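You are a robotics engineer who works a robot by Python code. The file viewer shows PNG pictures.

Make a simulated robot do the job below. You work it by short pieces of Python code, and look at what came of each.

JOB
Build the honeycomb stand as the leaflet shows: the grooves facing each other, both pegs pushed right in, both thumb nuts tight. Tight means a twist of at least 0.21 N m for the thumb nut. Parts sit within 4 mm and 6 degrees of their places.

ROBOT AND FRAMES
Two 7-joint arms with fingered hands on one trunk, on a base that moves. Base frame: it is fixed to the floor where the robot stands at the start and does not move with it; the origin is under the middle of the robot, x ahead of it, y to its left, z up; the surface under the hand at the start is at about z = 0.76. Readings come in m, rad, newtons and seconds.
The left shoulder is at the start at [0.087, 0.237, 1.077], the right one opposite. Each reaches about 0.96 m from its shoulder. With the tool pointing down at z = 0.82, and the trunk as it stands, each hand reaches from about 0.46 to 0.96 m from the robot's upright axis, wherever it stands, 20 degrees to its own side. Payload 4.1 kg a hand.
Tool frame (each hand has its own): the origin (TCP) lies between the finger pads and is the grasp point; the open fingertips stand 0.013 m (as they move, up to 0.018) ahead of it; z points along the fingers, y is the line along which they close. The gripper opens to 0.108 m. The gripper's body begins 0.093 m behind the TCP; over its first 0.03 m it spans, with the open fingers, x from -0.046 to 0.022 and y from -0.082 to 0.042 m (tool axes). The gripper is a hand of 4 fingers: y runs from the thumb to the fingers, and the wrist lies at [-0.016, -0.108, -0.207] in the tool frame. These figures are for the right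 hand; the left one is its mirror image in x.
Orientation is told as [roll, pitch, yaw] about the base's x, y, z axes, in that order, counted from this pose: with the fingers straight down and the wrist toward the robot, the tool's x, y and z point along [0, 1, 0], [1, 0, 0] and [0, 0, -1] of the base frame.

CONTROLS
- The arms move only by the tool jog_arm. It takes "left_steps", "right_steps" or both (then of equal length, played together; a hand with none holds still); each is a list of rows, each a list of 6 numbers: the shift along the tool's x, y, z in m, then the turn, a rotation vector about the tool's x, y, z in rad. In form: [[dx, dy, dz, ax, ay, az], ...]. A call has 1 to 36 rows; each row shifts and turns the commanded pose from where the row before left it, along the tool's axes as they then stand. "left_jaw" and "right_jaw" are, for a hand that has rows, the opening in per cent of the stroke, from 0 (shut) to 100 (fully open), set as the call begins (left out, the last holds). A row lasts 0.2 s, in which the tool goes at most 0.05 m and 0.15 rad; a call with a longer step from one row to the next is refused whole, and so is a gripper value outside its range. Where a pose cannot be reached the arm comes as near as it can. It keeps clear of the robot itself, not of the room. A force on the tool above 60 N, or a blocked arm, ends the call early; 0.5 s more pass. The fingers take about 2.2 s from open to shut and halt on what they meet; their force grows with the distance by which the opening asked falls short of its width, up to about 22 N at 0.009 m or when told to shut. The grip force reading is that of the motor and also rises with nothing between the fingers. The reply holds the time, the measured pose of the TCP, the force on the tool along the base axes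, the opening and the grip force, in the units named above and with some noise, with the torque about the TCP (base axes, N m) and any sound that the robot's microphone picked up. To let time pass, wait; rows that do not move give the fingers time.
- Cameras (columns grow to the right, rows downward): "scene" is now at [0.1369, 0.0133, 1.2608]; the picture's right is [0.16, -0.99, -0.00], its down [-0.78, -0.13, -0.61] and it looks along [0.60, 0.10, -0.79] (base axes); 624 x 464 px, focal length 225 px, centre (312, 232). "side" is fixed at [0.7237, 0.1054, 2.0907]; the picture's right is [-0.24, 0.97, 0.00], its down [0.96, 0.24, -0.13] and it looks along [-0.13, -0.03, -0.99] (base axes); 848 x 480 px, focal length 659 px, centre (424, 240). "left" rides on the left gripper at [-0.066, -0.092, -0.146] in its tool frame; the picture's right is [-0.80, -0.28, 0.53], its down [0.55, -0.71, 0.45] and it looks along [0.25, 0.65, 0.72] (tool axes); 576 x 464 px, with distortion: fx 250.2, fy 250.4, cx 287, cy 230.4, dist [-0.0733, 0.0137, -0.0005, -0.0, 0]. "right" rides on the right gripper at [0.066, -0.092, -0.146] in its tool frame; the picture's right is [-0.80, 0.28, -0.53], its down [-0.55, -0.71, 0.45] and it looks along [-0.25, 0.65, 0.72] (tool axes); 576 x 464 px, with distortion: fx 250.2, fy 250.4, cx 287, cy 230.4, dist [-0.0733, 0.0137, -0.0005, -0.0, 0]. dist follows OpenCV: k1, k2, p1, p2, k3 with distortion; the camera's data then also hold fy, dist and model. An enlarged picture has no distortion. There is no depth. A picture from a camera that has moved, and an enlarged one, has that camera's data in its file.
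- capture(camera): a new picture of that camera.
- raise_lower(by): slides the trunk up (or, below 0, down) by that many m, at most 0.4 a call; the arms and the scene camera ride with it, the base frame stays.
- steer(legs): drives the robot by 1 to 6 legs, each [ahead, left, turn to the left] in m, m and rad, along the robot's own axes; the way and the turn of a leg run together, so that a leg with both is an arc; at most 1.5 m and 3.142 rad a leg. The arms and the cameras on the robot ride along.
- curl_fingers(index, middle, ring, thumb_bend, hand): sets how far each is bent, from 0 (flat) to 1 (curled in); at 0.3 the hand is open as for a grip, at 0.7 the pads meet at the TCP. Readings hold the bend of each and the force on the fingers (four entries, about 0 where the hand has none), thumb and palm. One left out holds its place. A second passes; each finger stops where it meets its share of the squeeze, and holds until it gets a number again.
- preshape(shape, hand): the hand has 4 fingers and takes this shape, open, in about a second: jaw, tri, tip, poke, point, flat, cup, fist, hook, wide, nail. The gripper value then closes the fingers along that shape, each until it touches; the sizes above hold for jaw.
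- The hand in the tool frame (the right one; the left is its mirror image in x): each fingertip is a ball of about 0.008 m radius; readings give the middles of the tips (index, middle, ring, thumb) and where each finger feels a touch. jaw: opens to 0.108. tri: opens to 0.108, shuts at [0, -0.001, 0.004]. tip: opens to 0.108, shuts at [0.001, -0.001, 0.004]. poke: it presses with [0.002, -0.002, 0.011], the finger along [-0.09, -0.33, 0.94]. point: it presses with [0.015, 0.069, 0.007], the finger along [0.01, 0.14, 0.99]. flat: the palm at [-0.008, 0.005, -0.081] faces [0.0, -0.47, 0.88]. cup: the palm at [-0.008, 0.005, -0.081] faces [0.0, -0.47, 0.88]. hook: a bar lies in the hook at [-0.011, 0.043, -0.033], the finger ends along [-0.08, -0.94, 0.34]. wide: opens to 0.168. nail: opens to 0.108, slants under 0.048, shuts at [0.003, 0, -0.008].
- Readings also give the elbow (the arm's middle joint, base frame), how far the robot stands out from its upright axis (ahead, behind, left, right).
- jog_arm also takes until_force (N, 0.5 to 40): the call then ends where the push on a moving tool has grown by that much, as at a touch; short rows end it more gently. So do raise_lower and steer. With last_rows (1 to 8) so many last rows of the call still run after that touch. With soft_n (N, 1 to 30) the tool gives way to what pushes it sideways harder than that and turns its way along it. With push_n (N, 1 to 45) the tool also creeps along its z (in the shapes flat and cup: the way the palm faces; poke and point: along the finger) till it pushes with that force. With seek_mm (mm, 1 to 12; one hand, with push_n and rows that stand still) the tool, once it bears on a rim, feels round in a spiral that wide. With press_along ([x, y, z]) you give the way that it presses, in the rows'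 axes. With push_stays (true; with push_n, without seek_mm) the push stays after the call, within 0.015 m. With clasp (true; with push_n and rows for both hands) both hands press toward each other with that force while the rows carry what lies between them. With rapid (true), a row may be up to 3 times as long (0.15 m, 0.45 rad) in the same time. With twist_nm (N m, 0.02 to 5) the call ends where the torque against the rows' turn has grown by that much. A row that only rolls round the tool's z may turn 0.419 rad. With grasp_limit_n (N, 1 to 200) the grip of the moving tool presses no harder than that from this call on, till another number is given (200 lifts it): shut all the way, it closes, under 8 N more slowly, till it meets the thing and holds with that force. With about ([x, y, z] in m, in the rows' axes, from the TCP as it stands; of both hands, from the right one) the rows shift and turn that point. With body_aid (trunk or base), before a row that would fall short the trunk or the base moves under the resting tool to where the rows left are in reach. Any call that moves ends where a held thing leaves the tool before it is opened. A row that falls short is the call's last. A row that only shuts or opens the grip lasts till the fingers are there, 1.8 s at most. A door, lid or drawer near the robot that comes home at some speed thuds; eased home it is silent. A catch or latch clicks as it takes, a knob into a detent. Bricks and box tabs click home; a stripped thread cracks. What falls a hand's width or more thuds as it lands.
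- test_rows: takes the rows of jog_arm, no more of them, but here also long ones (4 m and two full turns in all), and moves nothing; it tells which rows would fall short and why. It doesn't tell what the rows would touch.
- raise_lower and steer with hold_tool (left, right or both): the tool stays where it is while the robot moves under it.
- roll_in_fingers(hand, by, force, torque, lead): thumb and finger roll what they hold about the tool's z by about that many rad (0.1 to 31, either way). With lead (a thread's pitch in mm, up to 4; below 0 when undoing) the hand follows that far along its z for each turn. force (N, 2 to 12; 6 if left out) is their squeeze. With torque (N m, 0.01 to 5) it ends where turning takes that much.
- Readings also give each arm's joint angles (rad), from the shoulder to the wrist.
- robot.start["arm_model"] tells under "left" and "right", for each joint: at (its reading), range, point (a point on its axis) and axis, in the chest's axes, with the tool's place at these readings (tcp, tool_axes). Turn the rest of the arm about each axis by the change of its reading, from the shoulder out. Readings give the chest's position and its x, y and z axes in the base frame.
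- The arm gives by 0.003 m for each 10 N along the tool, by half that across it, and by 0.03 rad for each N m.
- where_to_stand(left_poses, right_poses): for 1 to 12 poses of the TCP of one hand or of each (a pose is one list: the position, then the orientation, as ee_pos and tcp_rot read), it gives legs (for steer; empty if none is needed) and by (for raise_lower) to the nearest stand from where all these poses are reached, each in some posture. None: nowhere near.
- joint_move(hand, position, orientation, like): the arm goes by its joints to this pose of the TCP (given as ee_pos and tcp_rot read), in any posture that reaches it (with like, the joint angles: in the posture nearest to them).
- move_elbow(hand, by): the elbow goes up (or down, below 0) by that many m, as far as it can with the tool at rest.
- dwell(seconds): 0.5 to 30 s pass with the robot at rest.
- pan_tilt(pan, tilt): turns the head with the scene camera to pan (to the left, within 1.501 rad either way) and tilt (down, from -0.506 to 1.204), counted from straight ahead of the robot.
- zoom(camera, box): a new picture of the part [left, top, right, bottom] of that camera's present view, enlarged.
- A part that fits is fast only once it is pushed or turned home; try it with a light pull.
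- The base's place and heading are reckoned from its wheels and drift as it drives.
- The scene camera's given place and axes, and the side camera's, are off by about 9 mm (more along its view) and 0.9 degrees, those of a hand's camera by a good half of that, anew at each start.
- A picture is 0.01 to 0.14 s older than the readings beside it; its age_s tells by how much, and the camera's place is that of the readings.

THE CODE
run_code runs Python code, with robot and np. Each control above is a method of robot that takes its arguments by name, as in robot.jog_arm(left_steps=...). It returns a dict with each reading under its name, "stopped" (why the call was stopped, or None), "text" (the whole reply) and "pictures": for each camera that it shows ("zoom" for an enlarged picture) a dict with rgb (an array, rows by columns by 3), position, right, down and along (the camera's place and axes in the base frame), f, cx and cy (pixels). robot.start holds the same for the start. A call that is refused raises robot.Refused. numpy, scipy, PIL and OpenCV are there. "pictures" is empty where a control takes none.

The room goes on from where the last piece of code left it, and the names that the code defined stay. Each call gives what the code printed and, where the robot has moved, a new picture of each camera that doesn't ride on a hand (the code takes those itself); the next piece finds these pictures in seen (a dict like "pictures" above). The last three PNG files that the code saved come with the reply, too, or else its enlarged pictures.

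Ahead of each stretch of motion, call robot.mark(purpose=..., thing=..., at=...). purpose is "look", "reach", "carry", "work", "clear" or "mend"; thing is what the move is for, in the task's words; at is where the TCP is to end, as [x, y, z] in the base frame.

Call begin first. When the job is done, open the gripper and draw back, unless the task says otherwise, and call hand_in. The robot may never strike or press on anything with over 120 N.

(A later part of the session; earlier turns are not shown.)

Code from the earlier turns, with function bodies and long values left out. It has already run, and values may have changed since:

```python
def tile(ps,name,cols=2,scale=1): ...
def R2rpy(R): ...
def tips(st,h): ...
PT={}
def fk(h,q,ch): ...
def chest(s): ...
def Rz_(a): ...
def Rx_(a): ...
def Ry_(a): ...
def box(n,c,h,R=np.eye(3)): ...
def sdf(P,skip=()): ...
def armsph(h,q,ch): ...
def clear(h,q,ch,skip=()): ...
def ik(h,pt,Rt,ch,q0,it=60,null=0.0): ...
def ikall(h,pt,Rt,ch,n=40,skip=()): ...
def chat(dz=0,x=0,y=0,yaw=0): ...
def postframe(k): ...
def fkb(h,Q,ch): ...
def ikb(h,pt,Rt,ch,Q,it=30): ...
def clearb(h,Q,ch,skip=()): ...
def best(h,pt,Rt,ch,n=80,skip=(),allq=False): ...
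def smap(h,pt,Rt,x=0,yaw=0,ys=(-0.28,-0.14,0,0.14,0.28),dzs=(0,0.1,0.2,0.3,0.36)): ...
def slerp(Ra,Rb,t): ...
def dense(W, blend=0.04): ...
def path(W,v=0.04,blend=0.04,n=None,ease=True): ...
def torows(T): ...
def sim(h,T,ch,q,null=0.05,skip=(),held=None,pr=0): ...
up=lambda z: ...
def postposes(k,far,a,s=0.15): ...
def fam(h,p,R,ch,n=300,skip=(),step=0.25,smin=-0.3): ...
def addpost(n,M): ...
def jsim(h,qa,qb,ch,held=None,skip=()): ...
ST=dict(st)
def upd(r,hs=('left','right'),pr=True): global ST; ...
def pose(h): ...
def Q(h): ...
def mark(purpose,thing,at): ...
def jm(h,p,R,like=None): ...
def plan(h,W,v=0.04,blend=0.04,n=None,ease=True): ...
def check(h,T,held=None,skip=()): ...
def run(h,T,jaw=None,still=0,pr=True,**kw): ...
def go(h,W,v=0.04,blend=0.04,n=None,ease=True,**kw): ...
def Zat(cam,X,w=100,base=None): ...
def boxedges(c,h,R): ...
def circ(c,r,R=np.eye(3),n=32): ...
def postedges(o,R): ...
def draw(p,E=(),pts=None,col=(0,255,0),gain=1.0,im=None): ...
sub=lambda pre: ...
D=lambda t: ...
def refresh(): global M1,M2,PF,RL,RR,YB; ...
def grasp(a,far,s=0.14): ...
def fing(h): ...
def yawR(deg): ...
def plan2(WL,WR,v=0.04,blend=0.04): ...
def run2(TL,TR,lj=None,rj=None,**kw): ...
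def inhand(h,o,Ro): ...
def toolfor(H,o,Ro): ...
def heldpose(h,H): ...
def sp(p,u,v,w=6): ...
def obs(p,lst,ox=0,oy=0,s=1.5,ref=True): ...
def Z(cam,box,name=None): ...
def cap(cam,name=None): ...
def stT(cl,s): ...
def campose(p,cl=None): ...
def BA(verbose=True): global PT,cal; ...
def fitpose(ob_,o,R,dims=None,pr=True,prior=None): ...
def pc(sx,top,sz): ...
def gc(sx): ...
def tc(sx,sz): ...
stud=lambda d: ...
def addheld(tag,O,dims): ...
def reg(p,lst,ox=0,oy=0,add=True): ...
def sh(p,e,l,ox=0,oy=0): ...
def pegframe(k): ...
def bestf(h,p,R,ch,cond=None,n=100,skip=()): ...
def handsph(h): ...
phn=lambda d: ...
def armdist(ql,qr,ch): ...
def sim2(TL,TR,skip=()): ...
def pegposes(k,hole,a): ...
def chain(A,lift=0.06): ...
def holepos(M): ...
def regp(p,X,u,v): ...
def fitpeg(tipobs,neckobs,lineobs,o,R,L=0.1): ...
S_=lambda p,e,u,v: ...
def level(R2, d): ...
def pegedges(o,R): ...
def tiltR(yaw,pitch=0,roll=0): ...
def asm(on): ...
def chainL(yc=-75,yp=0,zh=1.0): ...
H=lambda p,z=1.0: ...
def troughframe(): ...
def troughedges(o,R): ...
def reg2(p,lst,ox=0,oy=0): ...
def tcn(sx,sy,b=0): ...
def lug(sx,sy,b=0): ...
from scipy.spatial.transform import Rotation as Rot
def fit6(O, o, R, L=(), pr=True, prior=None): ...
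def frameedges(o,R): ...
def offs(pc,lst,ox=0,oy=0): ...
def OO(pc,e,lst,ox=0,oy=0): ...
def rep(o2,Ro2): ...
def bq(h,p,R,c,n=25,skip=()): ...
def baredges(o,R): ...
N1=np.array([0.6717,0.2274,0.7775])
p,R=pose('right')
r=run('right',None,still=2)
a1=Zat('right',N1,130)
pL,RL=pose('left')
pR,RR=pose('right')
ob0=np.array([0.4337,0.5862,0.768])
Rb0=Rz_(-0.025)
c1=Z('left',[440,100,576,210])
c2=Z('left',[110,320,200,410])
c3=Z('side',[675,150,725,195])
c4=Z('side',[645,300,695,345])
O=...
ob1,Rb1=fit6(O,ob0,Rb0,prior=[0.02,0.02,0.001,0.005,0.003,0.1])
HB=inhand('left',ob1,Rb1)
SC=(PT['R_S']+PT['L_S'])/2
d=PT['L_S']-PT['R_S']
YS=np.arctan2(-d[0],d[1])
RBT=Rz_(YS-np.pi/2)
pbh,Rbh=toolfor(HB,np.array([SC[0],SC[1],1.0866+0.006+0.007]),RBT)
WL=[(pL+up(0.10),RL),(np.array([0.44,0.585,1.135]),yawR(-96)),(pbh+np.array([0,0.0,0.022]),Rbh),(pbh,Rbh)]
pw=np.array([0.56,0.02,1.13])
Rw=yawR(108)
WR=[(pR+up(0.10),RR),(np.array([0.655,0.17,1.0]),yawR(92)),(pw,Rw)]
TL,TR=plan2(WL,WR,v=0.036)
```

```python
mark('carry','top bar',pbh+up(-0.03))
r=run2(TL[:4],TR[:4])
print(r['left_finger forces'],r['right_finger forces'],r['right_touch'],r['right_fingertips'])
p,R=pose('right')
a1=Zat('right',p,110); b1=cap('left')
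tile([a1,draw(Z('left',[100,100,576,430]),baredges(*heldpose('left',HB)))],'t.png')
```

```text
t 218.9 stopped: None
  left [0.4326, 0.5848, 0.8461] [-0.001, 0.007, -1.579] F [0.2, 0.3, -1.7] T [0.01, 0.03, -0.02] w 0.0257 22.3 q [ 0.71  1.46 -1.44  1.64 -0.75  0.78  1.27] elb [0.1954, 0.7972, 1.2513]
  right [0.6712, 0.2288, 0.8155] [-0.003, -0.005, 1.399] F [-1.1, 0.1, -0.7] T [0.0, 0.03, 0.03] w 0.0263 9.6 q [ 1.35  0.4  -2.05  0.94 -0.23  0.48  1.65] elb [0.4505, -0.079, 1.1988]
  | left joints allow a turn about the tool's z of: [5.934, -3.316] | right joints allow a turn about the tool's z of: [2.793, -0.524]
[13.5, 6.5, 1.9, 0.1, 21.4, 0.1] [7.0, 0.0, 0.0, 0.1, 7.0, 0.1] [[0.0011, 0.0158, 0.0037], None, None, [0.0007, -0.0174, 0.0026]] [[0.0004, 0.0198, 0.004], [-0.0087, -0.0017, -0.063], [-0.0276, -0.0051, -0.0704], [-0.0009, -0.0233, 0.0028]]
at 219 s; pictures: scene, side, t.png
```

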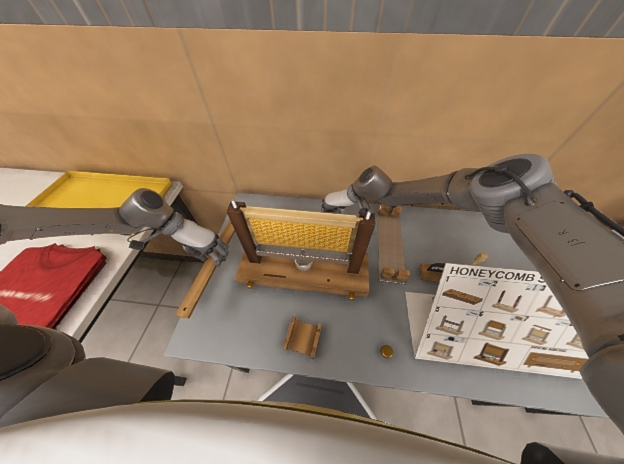

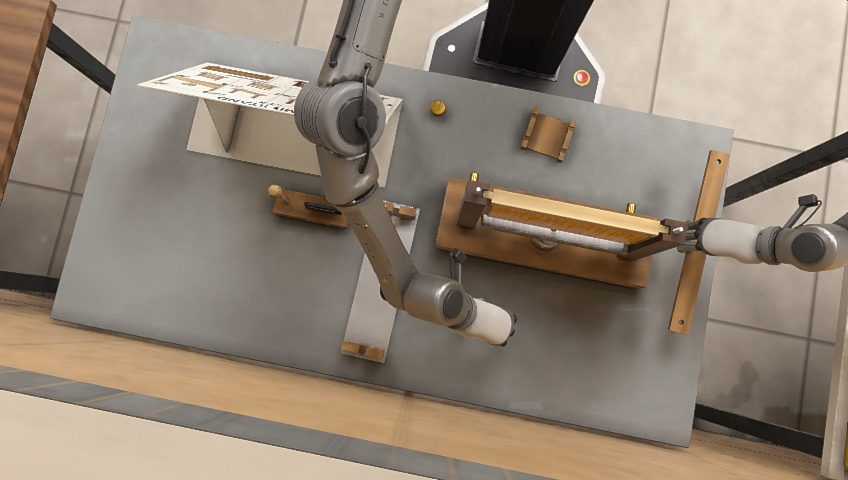

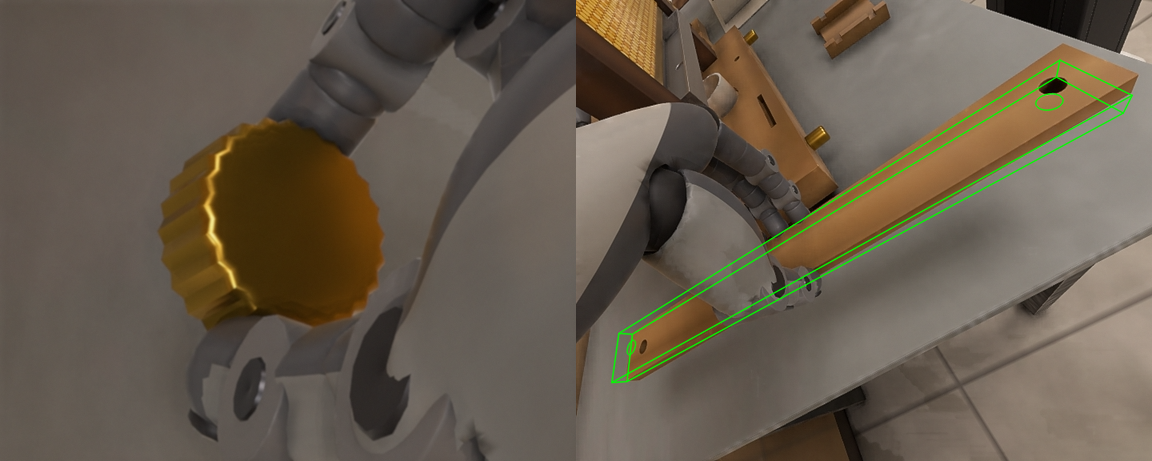

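```python
c1=Z('left',[450,85,576,195]); c2=Z('left',[115,325,205,415]); c3=Z('side',[690,140,740,185]); c4=Z('side',[655,300,705,345])
tile([c1,c2],'t.png'); tile([c3,c4],'t2.png'); print(ST['left_touch'],ST['left_fingertips'])
```

```text
[[-0.008, 0.0163, 0.0045], [0.0107, 0.0162, 0.0034], [0.0278, 0.0169, 0.0051], [0.0024, -0.02, 0.0031]] [[-0.008, 0.0206, 0.0049], [0.0107, 0.0227, 0.0048], [0.0275, 0.0198, 0.0], [0.0022, -0.0247, 0.0032]]
at 219 s; pictures: t.png, t2.png
```

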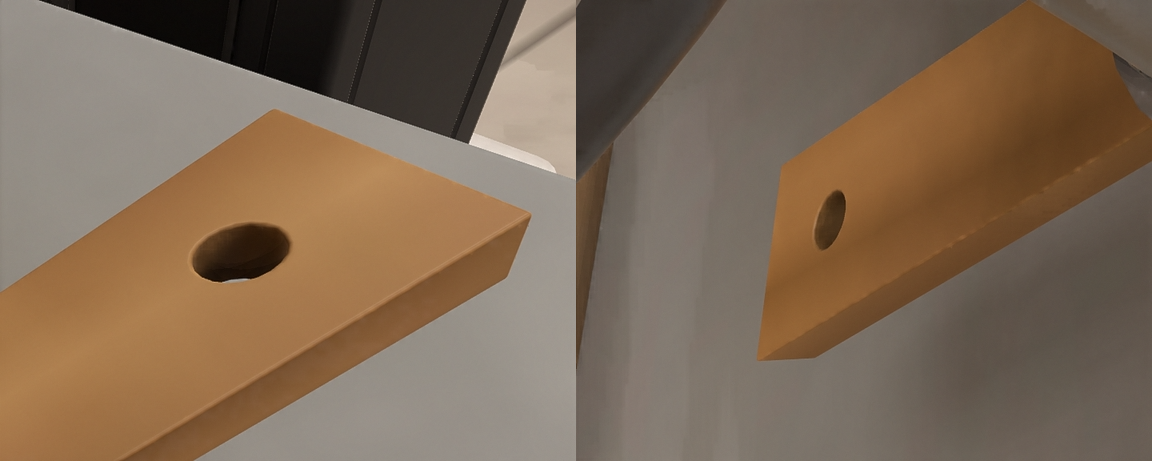

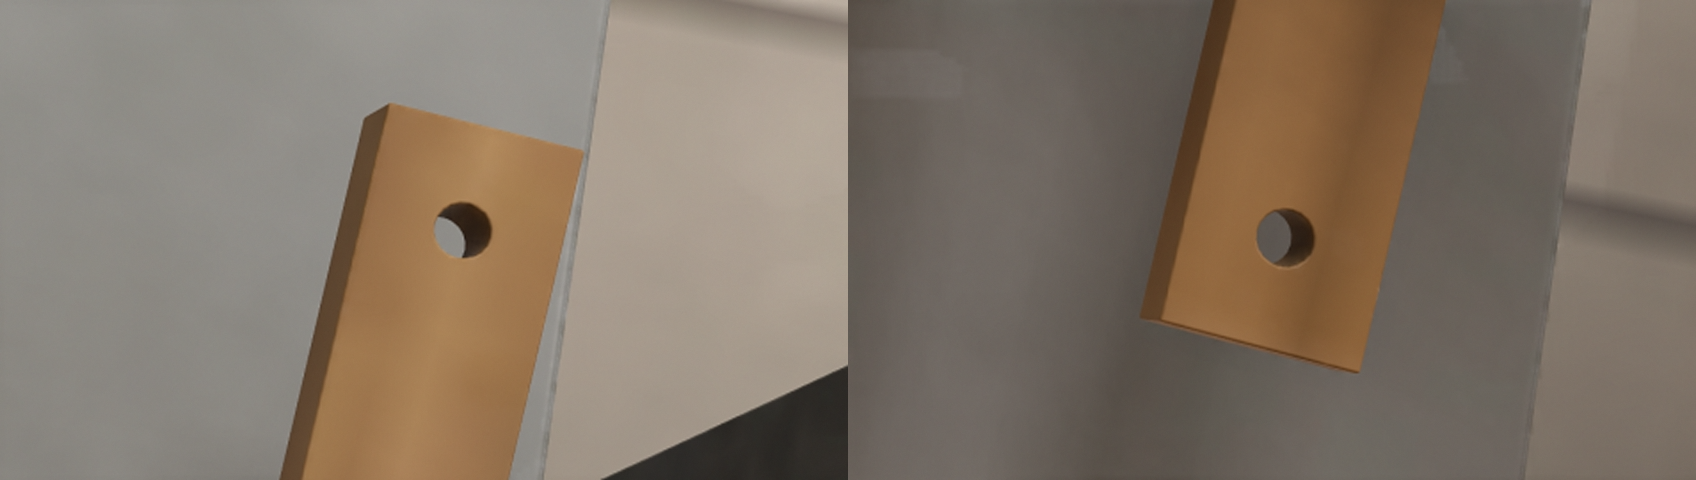

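```python
o,Ro=heldpose('left',HB)
O=[(c1,(-0.16,0,0.006),241,252),(c2,(0.16,0,0.006),254,220),(c3,(-0.16,0,0.006),463,230),(c4,(0.16,0,0.006),438,238),
   (c1,(-0.18,-0.018,0.006),273,109),(c1,(-0.18,0.018,0.006),532,213),(c1,(-0.18,0.018,-0.006),507,277),(c2,(0.18,-0.018,0.006),205,167),(c2,(0.18,0.018,0.006),181,361),(c2,(0.18,0.018,-0.006),239,358),
   (c3,(-0.18,-0.018,0.006),389,103),(c3,(-0.18,0.018,0.006),583,151),(c3,(-0.18,-0.018,-0.006),365,119),(c4,(0.18,0.018,0.006),512,371),(c4,(0.18,-0.018,0.006),312,319)]
ob1,Rb1=fit6(O,o,Ro); print(ob1,Rot.from_matrix(Rb1).as_euler('xyz'))
HB=inhand('left',ob1,Rb1); print(HB)
```

```text
shift mm [-2.7 -0.6 -0.6] rot deg [1.43 2.79 0.44] res [-0.6  0.4 -0.2  0.1 -0.1 -0.1 -0.2 -0.  -0.1 -0.3  0.4  0.1  0.3  0.4  0.1 -0.4 -0.3  0.2  0.2  0.1 -0.1 -0.5  0.4 -0.3 -0.4 -0.7 -0.   0.5 -0.1  0.4]
[0.4331 0.5889 0.8386] [ 0.0285  0.0492 -0.0278]
(array([ 0.0004, -0.004 ,  0.0075]), array([[ 0.9986,  0.021 ,  0.0476],
       [ 0.0199, -0.9996,  0.0224],
       [ 0.0481, -0.0215, -0.9986]]))
at 219 s; pictures: none, as the robot has not moved
```

```python
pL,RL=pose('left'); pR,RR=pose('right')
pm,Rm=toolfor(HB,np.array([0.445,0.575,1.125]),Rz_(np.radians(-8)))
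WL=[(pL+up(0.08),RL),(pm,Rm)]
WR=[(pR+up(0.08),RR),(np.array([0.655,0.17,1.0]),yawR(92)),(pw,Rw)]
TL,TR=plan2(WL,WR,v=0.036); print(len(TL))
qq=sim2(TL,TR)
r=run2(TL,TR)
print(r['left_finger forces'],r['left_touch'],r['right_finger forces'],r['right_touch'])
p,R=pose('right')
a1=Zat('right',p,110)
tile([a1,draw(Z('left',[100,80,576,430]),baredges(*heldpose('left',HB)))],'t.png')
```

```text
15
arm-arm 0.337
left {'n': 15, 'bad': [], 'clear': (0.05, 'postL', 21, 7), 'margin': 0.69, 'held': (9,)} [ 1.09  1.75 -1.26  1.81 -0.69  1.23  1.54] [0.15 0.8  1.37]
right {'n': 15, 'bad': [], 'clear': (0.05, 'comb', 16, 0), 'margin': 0.5, 'held': (9,)} [ 1.82  1.14 -2.03  1.58 -0.41  1.05  1.49] [ 0.35 -0.27  1.43]
every row is in reach
t 222.2 stopped: None
  left [0.4426, 0.5719, 1.1337] [0.045, -0.024, -1.695] F [0.0, 0.6, -0.1] T [0.01, 0.02, 0.0] w 0.0257 21.8 q [ 1.04  1.76 -1.21  1.82 -0.68  1.23  1.53] elb [0.1468, 0.8003, 1.3719]
  right [0.5598, 0.02, 1.1312] [0.005, -0.002, 1.879] F [-0.5, -0.1, -1.2] T [0.0, 0.0, -0.01] w 0.0252 9.3 q [ 1.83  1.14 -2.05  1.6  -0.4   1.04  1.48] elb [0.3505, -0.2714, 1.4355]
  | left joints allow a turn about the tool's z of: [4.887, -1.222] | right joints allow a turn about the tool's z of: [1.047, -5.061]
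[13.5, 6.5, 1.7, 0.1, 21.1, 0.1] [[-0.0067, 0.0162, 0.0047], [0.0089, 0.0161, 0.0043], [0.0274, 0.0169, 0.0054], [0.0025, -0.0201, 0.0026]] [8.4, 0.0, 0.0, 0.0, 8.1, 0.0] [[0.0012, 0.0141, 0.003], None, None, [0.001, -0.0171, 0.0027]]
at 222 s; pictures: scene, side, t.png
```

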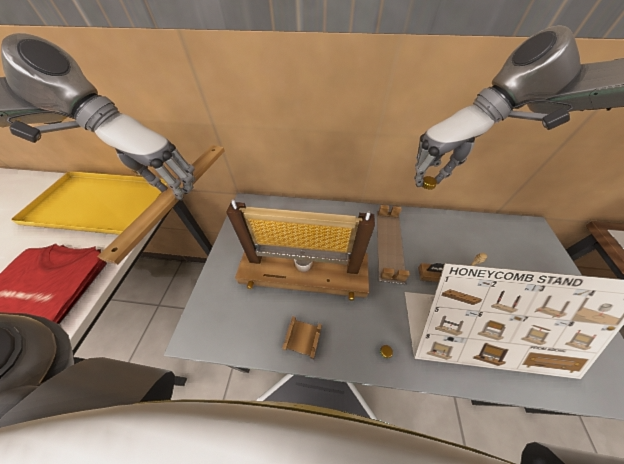

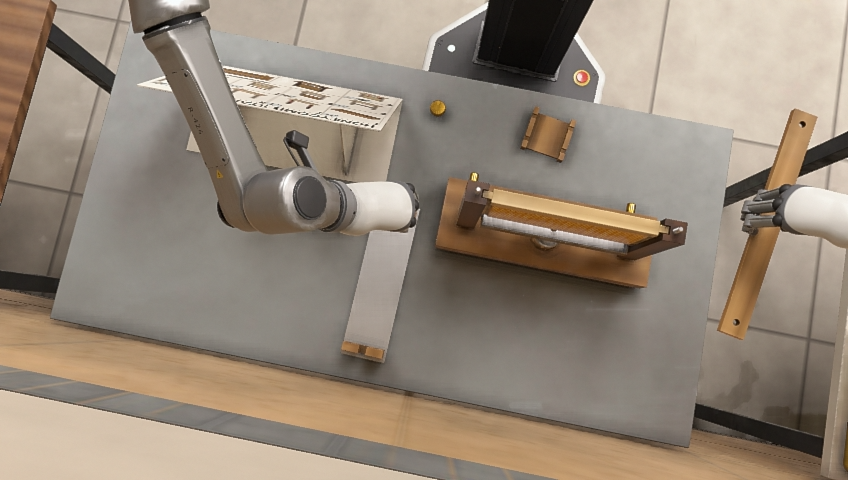

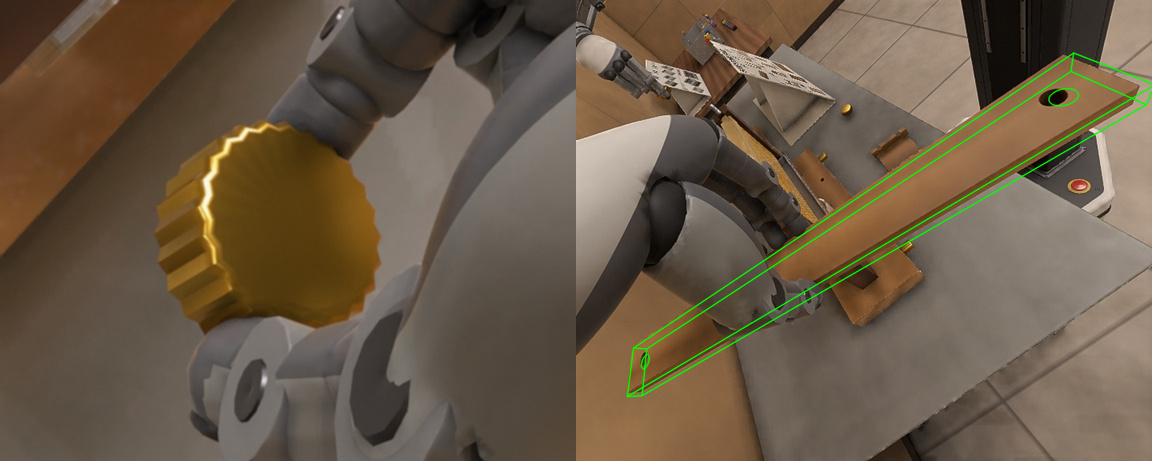

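```python
o,Ro=heldpose('left',HB)
hn=o+Ro@np.array([-0.165,0,0.003]); hf=o+Ro@np.array([0.165,0,0.003])
c1=Zat('left',hn,110); c2=Zat('left',hf,90); c3=Zat('side',hn,60); c4=Zat('side',hf,60); c5=Zat('scene',hn,50); c6=Zat('scene',hf,40)
tile([c1,c2,c5,c6],'t.png'); tile([c3,c4],'t2.png')
TG0=np.array([0.537,-0.135,0.80]); DP0=np.array([0.536,-0.213,0.85])
tgR=Zat('right',TG0,110); dpR=Zat('right',DP0,130); tgS=Zat('scene',TG0,44); dpS=Zat('scene',DP0+up(0.03),44)
tile([tgR,dpR,tgS,dpS],'t3.png')
```

```text
at 222 s; pictures: t.png, t2.png, t3.png
```

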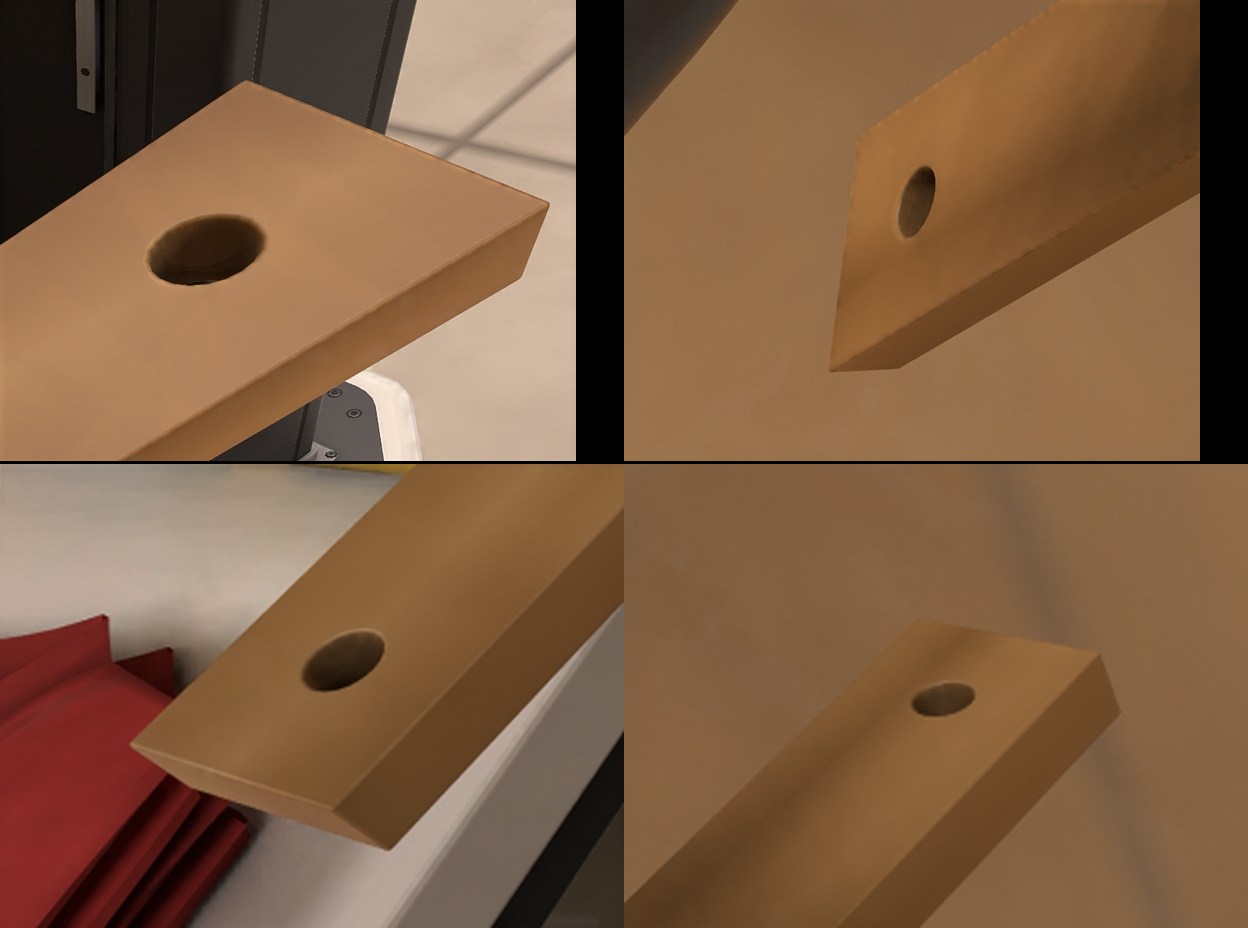

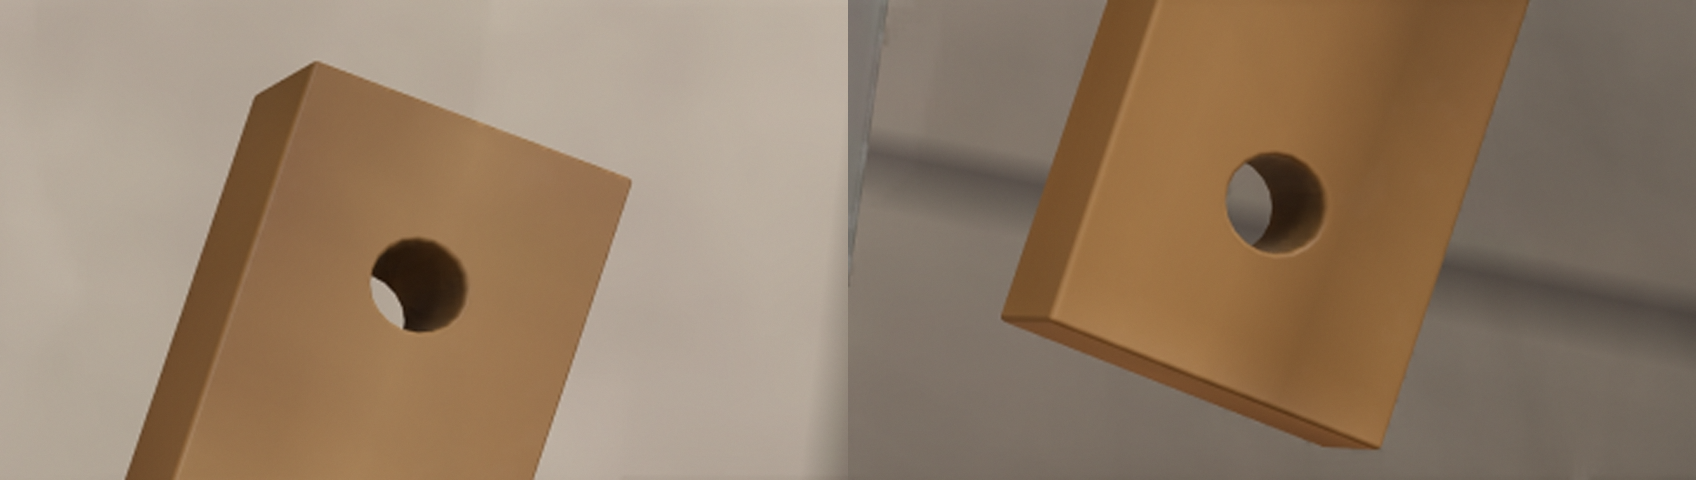

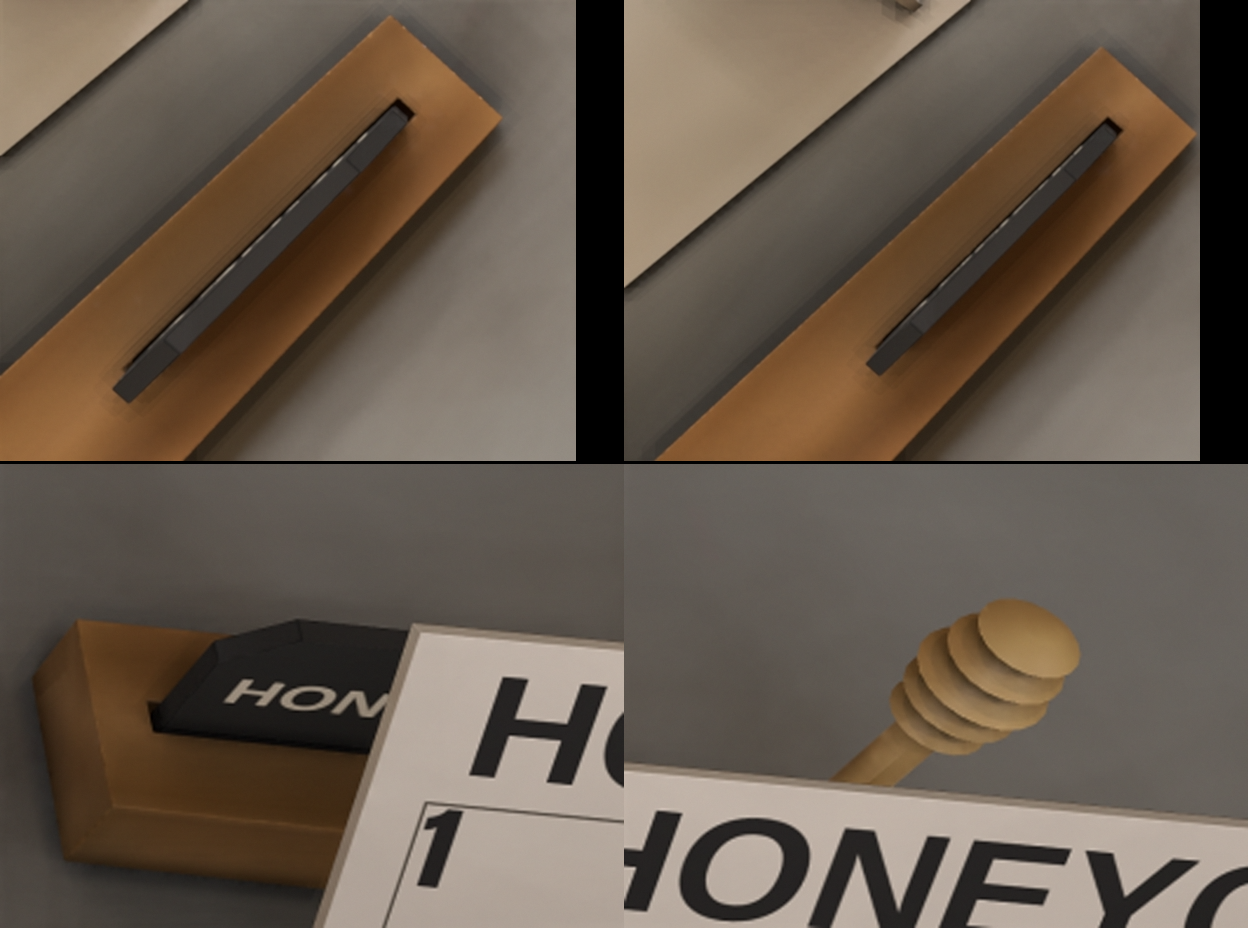

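```python
T_=0.006
O=[(c1,(-0.16,0,T_),206,249),(c2,(0.16,0,T_),292,202),(c3,(-0.16,0,T_),419,285),(c4,(0.16,0,T_),428,203),(c5,(-0.16,0,T_),343,196),(c6,(0.16,0,T_),319,235),
   (c1,(-0.18,-0.018,T_),246,80),(c1,(-0.18,0.018,T_),550,204),(c1,(-0.18,0.018,-T_),521,278),(c2,(0.18,-0.018,T_),235,136),(c2,(0.18,0.018,T_),205,371),(c2,(0.18,0.018,-T_),276,368),
   (c3,(-0.18,-0.018,T_),316,61),(c3,(-0.18,0.018,T_),632,180),(c3,(-0.18,-0.018,-T_),255,96),(c4,(0.18,0.018,T_),533,448),(c4,(0.18,-0.018,T_),203,318),
   (c5,(-0.18,0.018,T_),130,280),(c5,(-0.18,-0.018,T_),333,345),(c5,(-0.18,-0.018,-T_),389,386),(c6,(0.18,-0.018,T_),475,189),(c6,(0.18,-0.018,-T_),496,249)]
ob1,Rb1=fit6(O,o,Ro); print(ob1,Rot.from_matrix(Rb1).as_euler('xyz'))
HB=inhand('left',ob1,Rb1); print(HB)
pbh,Rbh=toolfor(HB,np.array([SC[0],SC[1],1.0866+0.006+0.008]),RBT); print(pbh,R2rpy(Rbh))
T=plan('left',[(pbh+np.array([0,0.01,0.022]),Rbh),(pbh,Rbh)],v=0.036,blend=0.015); print(len(T)); check('left',T)
for (pp,RR_) in T[::2]:
    o=pp+RR_@HB[0]; Ro=RR_@HB[1]
    print(pp.round(3),[(o+Ro@np.array([s*0.18,0,-0.006])).round(3).tolist() for s in (-1,1)])
```

```text
shift mm [ 1.5 -2.4  0. ] rot deg [-0.38  0.13 -0.07] res [ 0.9  0.   0.1  0.3 -0.7  0.1 -0.2  0.1  0.3 -0.2  0.7 -0.3  1.3 -0.7  2.  -0.3  1.7  0.1 -0.2  0.1 -0.1  0.8  0.3  0.6 -0.7 -0.3 -0.5 -0.1 -0.9 -0.3 -0.2
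  0.4 -0.3  0.3 -0.2 -0.2 -0.2 -0.1  0.5  0.2  0.8 -0.7  1.1 -0.2]
[0.4453 0.5732 1.1261] [-0.0086  0.004  -0.1454]
(array([ 0.0022, -0.0018,  0.0076]), array([[ 0.9986,  0.0219,  0.0491],
       [ 0.0211, -0.9997,  0.0155],
       [ 0.0494, -0.0144, -0.9987]]))
[0.4801 0.3058 1.1081] [ 0.0491 -0.0155 -3.0863]
17
sim {'n': 17, 'bad': [], 'clear': (0.093, 'postLs', 22, 8), 'margin': 0.19, 'held': (9,)} [ 1.41  0.8  -1.28  1.52 -0.96  1.81  1.09]
test: every row is in reach
[0.443 0.572 1.134] [[0.267, 0.599, 1.121], [0.623, 0.547, 1.119]]
[0.445 0.553 1.133] [[0.274, 0.598, 1.12], [0.623, 0.509, 1.119]]
[0.451 0.515 1.133] [[0.292, 0.594, 1.12], [0.616, 0.436, 1.119]]
[0.457 0.477 1.132] [[0.318, 0.587, 1.119], [0.602, 0.366, 1.119]]
[0.462 0.439 1.132] [[0.349, 0.575, 1.118], [0.581, 0.301, 1.118]]
[0.468 0.401 1.131] [[0.385, 0.558, 1.118], [0.556, 0.241, 1.118]]
[0.473 0.363 1.131] [[0.424, 0.534, 1.117], [0.527, 0.189, 1.117]]
[0.479 0.325 1.13 ] [[0.466, 0.502, 1.117], [0.496, 0.143, 1.117]]
[0.48  0.306 1.108] [[0.476, 0.483, 1.095], [0.488, 0.123, 1.095]]
at 222 s; pictures: scene, side
```

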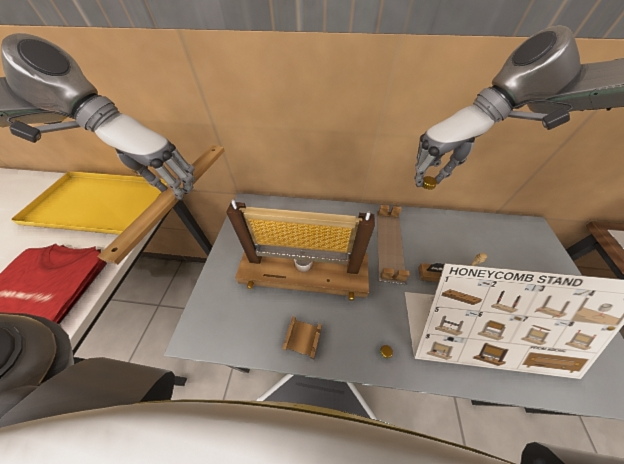

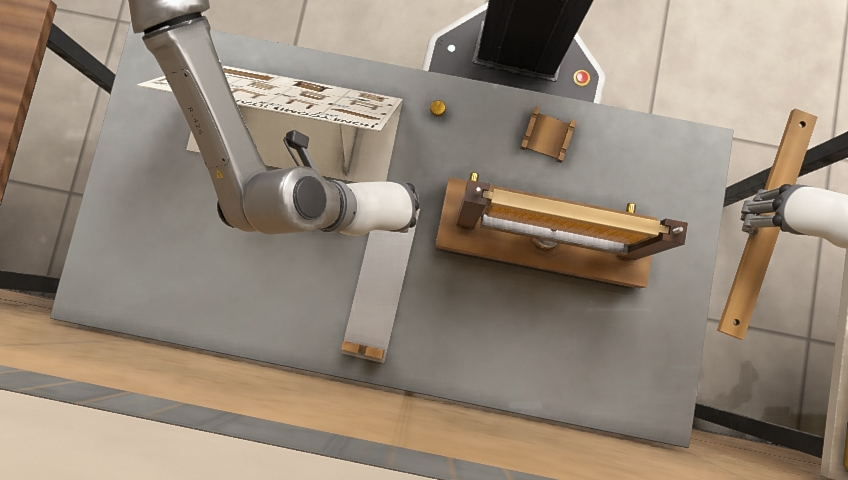

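```python
sR0=Zat('side',PT['R_S'],50); sL0=Zat('side',PT['L_S'],50)
r=run('left',T,still=3)
print(r['left_finger forces'],r['left_force'])
o,Ro=heldpose('left',HB); print(o,Rot.from_matrix(Ro).as_euler('xyz'))
X1=PT['R_S']+up(0.0); X2=PT['L_S']+up(0.0)
c3=Zat('side',X1,50); c4=Zat('side',X2,50); c5=Zat('scene',X1,50); c6=Zat('scene',X2,50); c1=Zat('left',X2,110); c2=Zat('left',X1,90); c7=Zat('right',X1,90)
tile([c5,c6,c1,c2],'t.png'); tile([c3,c4,sR0,sL0],'t2.png'); tile([c7],'t3.png',cols=1)
```

```text
t 227.2 stopped: None
  left [0.4812, 0.3074, 1.1087] [0.056, -0.014, -3.084] F [-0.5, -0.2, -0.8] T [-0.1, -0.03, -0.03] w 0.0261 21.9 q [ 1.44  0.83 -1.32  1.54 -0.93  1.78  1.08] elb [0.4251, 0.5997, 1.3048]
  | left joints allow a turn about the tool's z of: [4.189, -1.92]
[12.6, 6.4, 3.3, 0.0, 21.2, 0.1] [-0.5, -0.2, -0.8]
[0.4831 0.3049 1.1012] [ 0.0017 -0.0068 -1.5342]
at 227 s; pictures: scene, side, t.png, t2.png, t3.png
```

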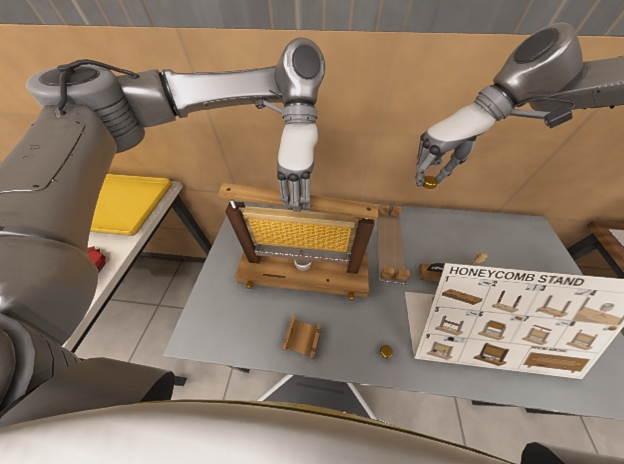

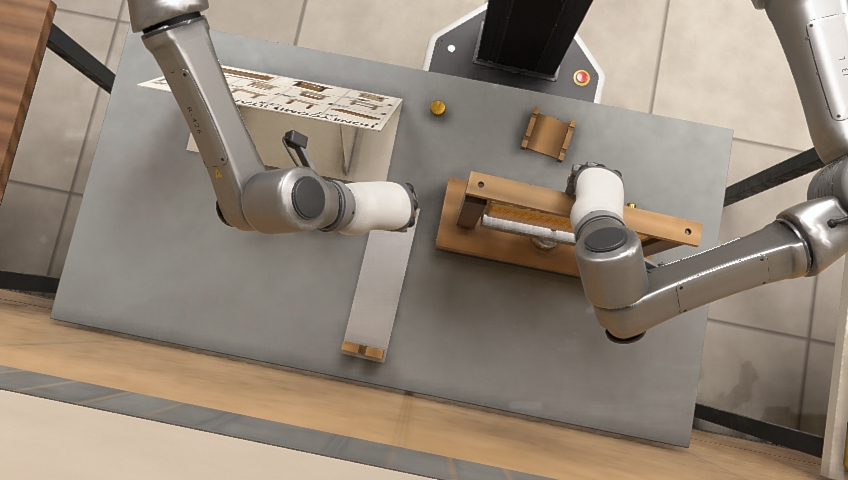

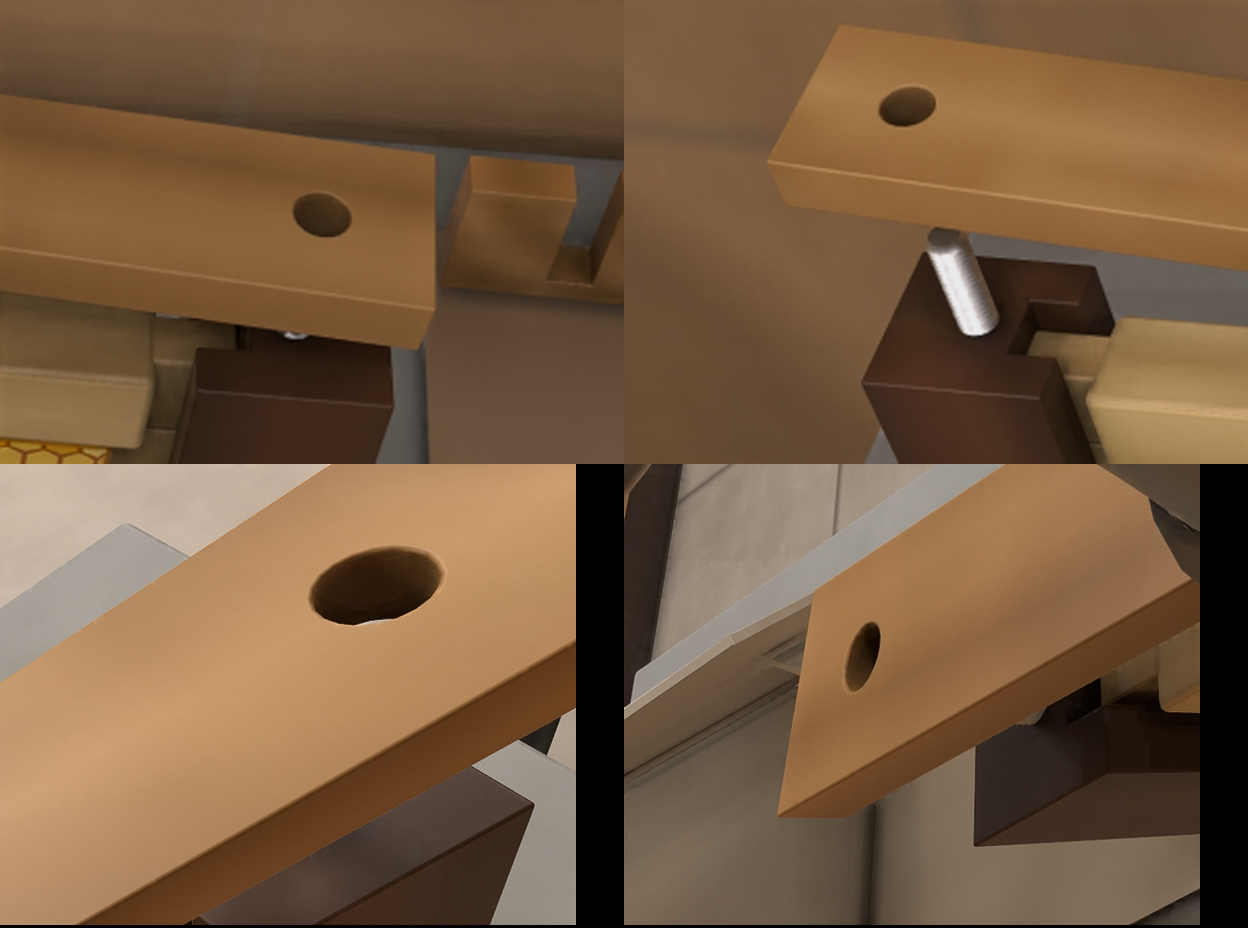

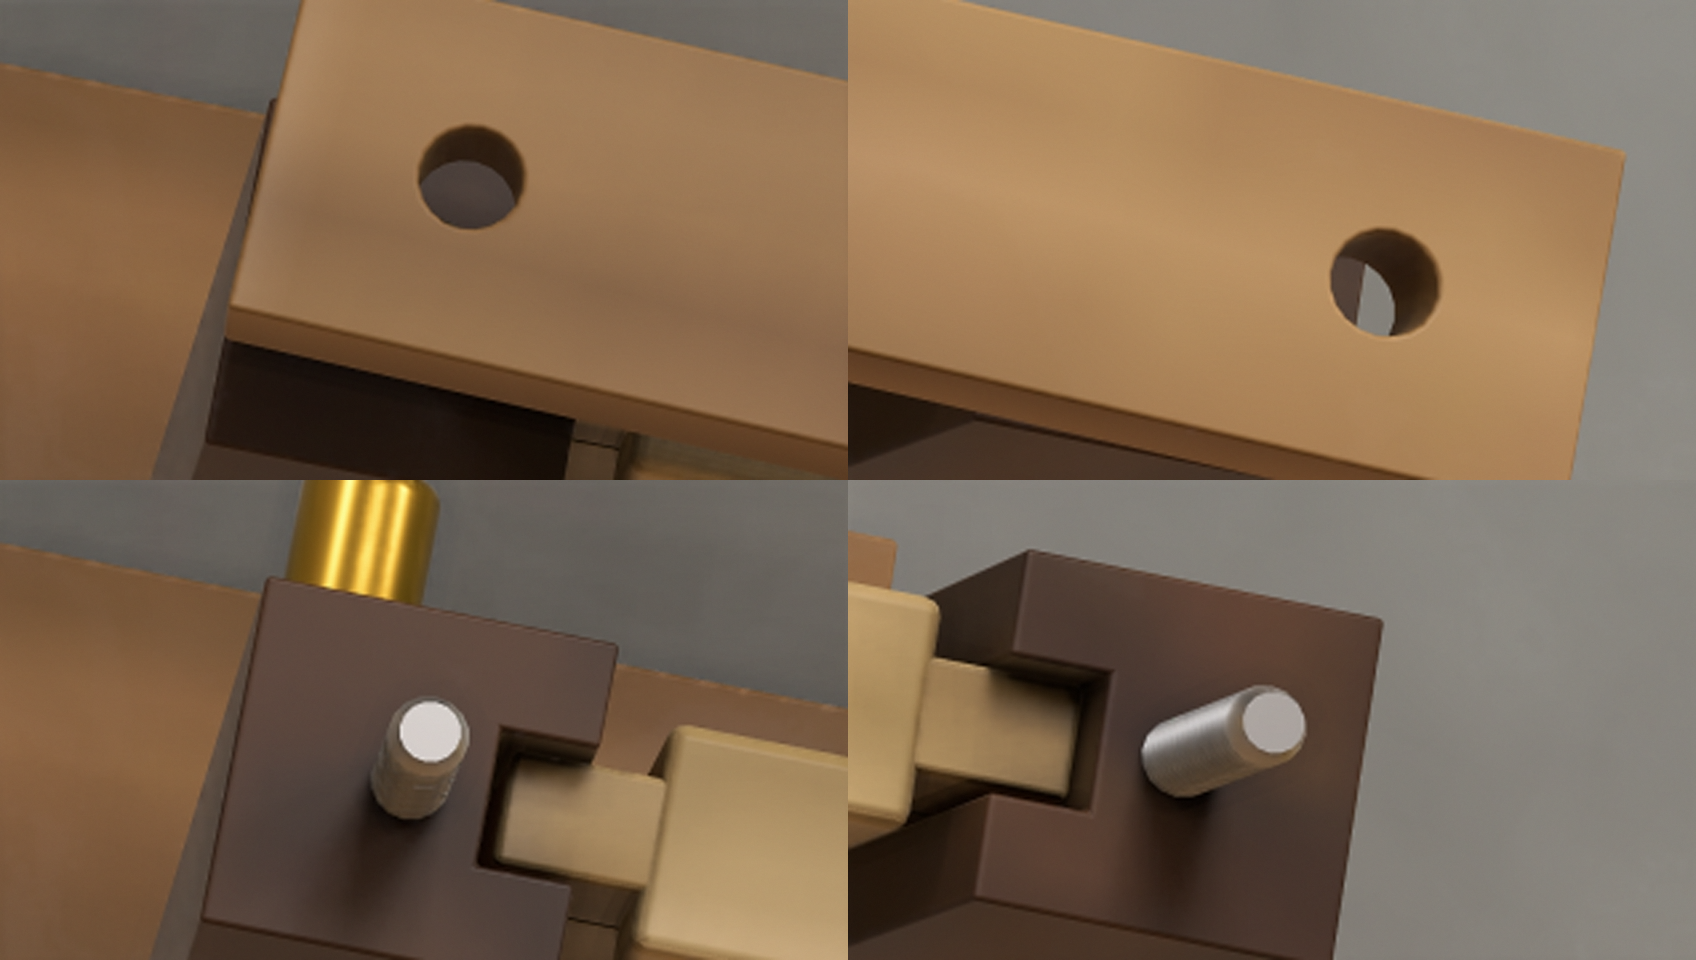

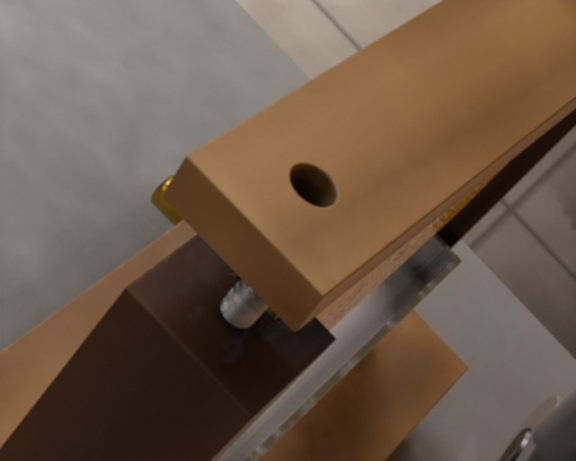

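```python
e5=offs(c5,[('R_NI',196,391),('R_NO',393,406),('R_gN',248,350)])
e6=offs(c6,[('L_NO',863,381),('L_NI',1041,398),('L_FI',1096,266),('L_FO',923,252)],624)
e1=offs(c1,[('L_FO',534,804)],0,464); e2=offs(c2,[('R_FO',975,846),('R_FI',1108,773)],624,464)
e3=offs(sR0,[('R_S',430,731)],0,480); e4=offs(sL0,[('L_S',1274,721)],848,480)
offs(sR0,[('R_NO',268,576),('R_NI',619,645),('R_FO',202,918)],0,480); offs(sL0,[('L_NI',1031,549),('L_NO',1384,620),('L_FI',975,897)],848,480)
e7=offs(c7,[('R_NO',126,290),('R_FO',252,417),('R_FI',335,339)])
eSR,eSL=e3,e4
O=OO(c5,e5,[((0.16,0,T_),322,214),((0.18,0.018,T_),435,155),((0.18,-0.018,T_),434,310),((0.18,-0.018,-T_),419,348)])
O+=OO(c6,e6,[((-0.16,0,T_),907,106),((-0.18,0.018,T_),841,25),((-0.18,-0.018,T_),767,162),((-0.18,-0.018,-T_),790,205)],624)
O+=OO(c1,e1,[((-0.16,0,T_),377,585)],0,464)
O+=OO(c2,e2,[((0.16,0,T_),862,656),((0.18,-0.018,T_),813,593),((0.18,0.018,T_),778,816),((0.18,0.018,-T_),841,816)],624,464)
O+=OO(c3,e3,[((0.16,0,T_),471,176),((0.18,0.018,T_),231,306),((0.18,0.018,-T_),226,338)])
O+=OO(c4,e4,[((-0.16,0,T_),1385,282),((-0.18,-0.018,T_),1626,153)],848)
O+=OO(c7,e7,[((0.16,0,T_),313,184),((0.18,-0.018,T_),188,157),((0.18,0.018,T_),324,294),((0.18,0.018,-T_),296,330)])
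ob1,Rb1=fit6(O,o,Ro)
def repb(o,R):
    print(o,Rot.from_matrix(R).as_euler('xyz'))
    for s,n in ((1,'R_S'),(-1,'L_S')): print(n,((o+R@np.array([s*0.16,0,-0.006])-PT[n])*1000).round(1))
repb(ob1,Rb1); print(inhand('left',ob1,Rb1))
```

```text
offs mm [0.6 0.2] spread [[-0.0, -0.2], [-0.2, 0.1], [0.3, 0.1]]
offs mm [-0.5  0.1] spread [[-0.1, 0.2], [-0.3, -0.1], [0.0, -0.0], [0.3, -0.1]]
offs mm [-0.7 -0.5] spread [[0.0, 0.0]]
offs mm [ 0.1 -1.2] spread [[0.2, -0.1], [-0.2, 0.1]]
offs mm [-0.1 -0.1] spread [[0.0, 0.0]]
offs mm [-0.   0.2] spread [[0.0, 0.0]]
offs mm [-0.2  0.1] spread [[0.1, 0.1], [-0.1, -0.0], [-0.0, -0.1]]
offs mm [-0.1  0.2] spread [[-0.0, 0.1], [-0.1, -0.0], [0.1, -0.1]]
offs mm [-0.8 -1.7] spread [[-0.1, -0.4], [-0.3, 0.2], [0.3, 0.2]]
shift mm [ 0.3  0.4 -1.3] rot deg [ 2.83 -2.79 -2.48] res [-0.5 -0.3 -0.2 -0.6 -0.1 -0.2 -0.6  0.5  0.6 -0.2  0.4 -0.5  0.1 -0.1 -0.3  0.3 -0.7  0.5  0.1  0.3  0.3 -0.5 -0.1  0.3  1.1  0.4  0.  -0.1 -0.4 -0.1 -0.4
 -0.1 -0.1 -0.   0.1 -0.4  0.5 -0.5 -0.3 -1.2  0.3 -0.2 -0.1  0.2]
[0.4834 0.3053 1.0999] [ 0.0511  0.0419 -1.5768]
R_S [-4.7  2.2  0.8]
L_S [ 8.2  2.2 13.7]
(array([ 0.0017, -0.0022,  0.0089]), array([[ 0.9932,  0.0691,  0.0942],
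       [ 0.0629, -0.9957,  0.0676],
       [ 0.0985, -0.0612, -0.9933]]))
at 227 s; pictures: none, as the robot has not moved
```

```python
HB=inhand('left',ob1,Rb1)
def barpose(zr,zl,dyaw=0):
    A=np.array([*PT['R_S'][:2],1.0866+zr]); B=np.array([*PT['L_S'][:2],1.0866+zl])
    x=(A-B)/np.linalg.norm(A-B); y=np.cross([0,0,1],x); y/=np.linalg.norm(y); z=np.cross(x,y)
    R=Rz_(dyaw)@np.c_[x,y,z]
    return toolfor(HB,(A+B)/2+R@np.array([0,0,0.006]),R)
p,R=pose('left')
T=[(p,R),barpose(0.003,0.013,0.004),barpose(0.0015,0.0115,0.004),barpose(-0.003,0.006,0.004),barpose(-0.007,0.0,0.002),barpose(-0.010,-0.005,0.0),barpose(-0.013,-0.010,0)]
for t in T: print(t[0].round(4),R2rpy(t[1]).round(3))
r=run('left',T,until_force=3)
print(r['left_finger forces'],r['left_force'],r['left_ft_torque'],r['left_touch'])
c3=Zat('side',X1,50); c4=Zat('side',X2,50); c5=Zat('scene',X1,50); c6=Zat('scene',X2,50); c1=Zat('left',X2,130); c7=Zat('right',X1,90)
tile([c5,c6,c1,c7],'t.png'); tile([c3,c4],'t2.png')
```

```text
[0.4812 0.3074 1.1087] [ 0.056 -0.014 -3.084]
[0.4801 0.3052 1.1095] [ 0.063 -0.066 -3.038]
[0.4801 0.3052 1.108 ] [ 0.063 -0.066 -3.038]
[0.4801 0.3053 1.103 ] [ 0.066 -0.066 -3.039]
[0.4801 0.3054 1.098 ] [ 0.073 -0.066 -3.041]
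[0.4801 0.3055 1.094 ] [ 0.079 -0.067 -3.043]
[0.4801 0.3056 1.09  ] [ 0.085 -0.067 -3.044]
t 228.3 stopped: stopped in row 4 (left hand): the held thing left the tool; the commanded pose is now the measured one
  left [0.4803, 0.3049, 1.1097] [0.053, -0.069, -3.042] F [0.3, -0.2, 0.0] T [-0.02, 0.01, 0.02] w 0.0065 0.1 q [ 1.42  0.82 -1.32  1.51 -0.89  1.78  1.1 ] elb [0.4278, 0.5976, 1.2999]
  | left joints allow a turn about the tool's z of: [4.189, -1.92] | stopped in row 4 (left hand): the held thing left the tool; the commanded pose is now the measured one
Traceback (most recent call last):
  File "code153", line 11, in <module>
    print(r['left_finger forces'],r['left_force'],r['left_ft_torque'],r['left_touch'])
                                                                      ~^^^^^^^^^^^^^^
KeyError: 'left_touch'
at 228 s; pictures: scene, side
```

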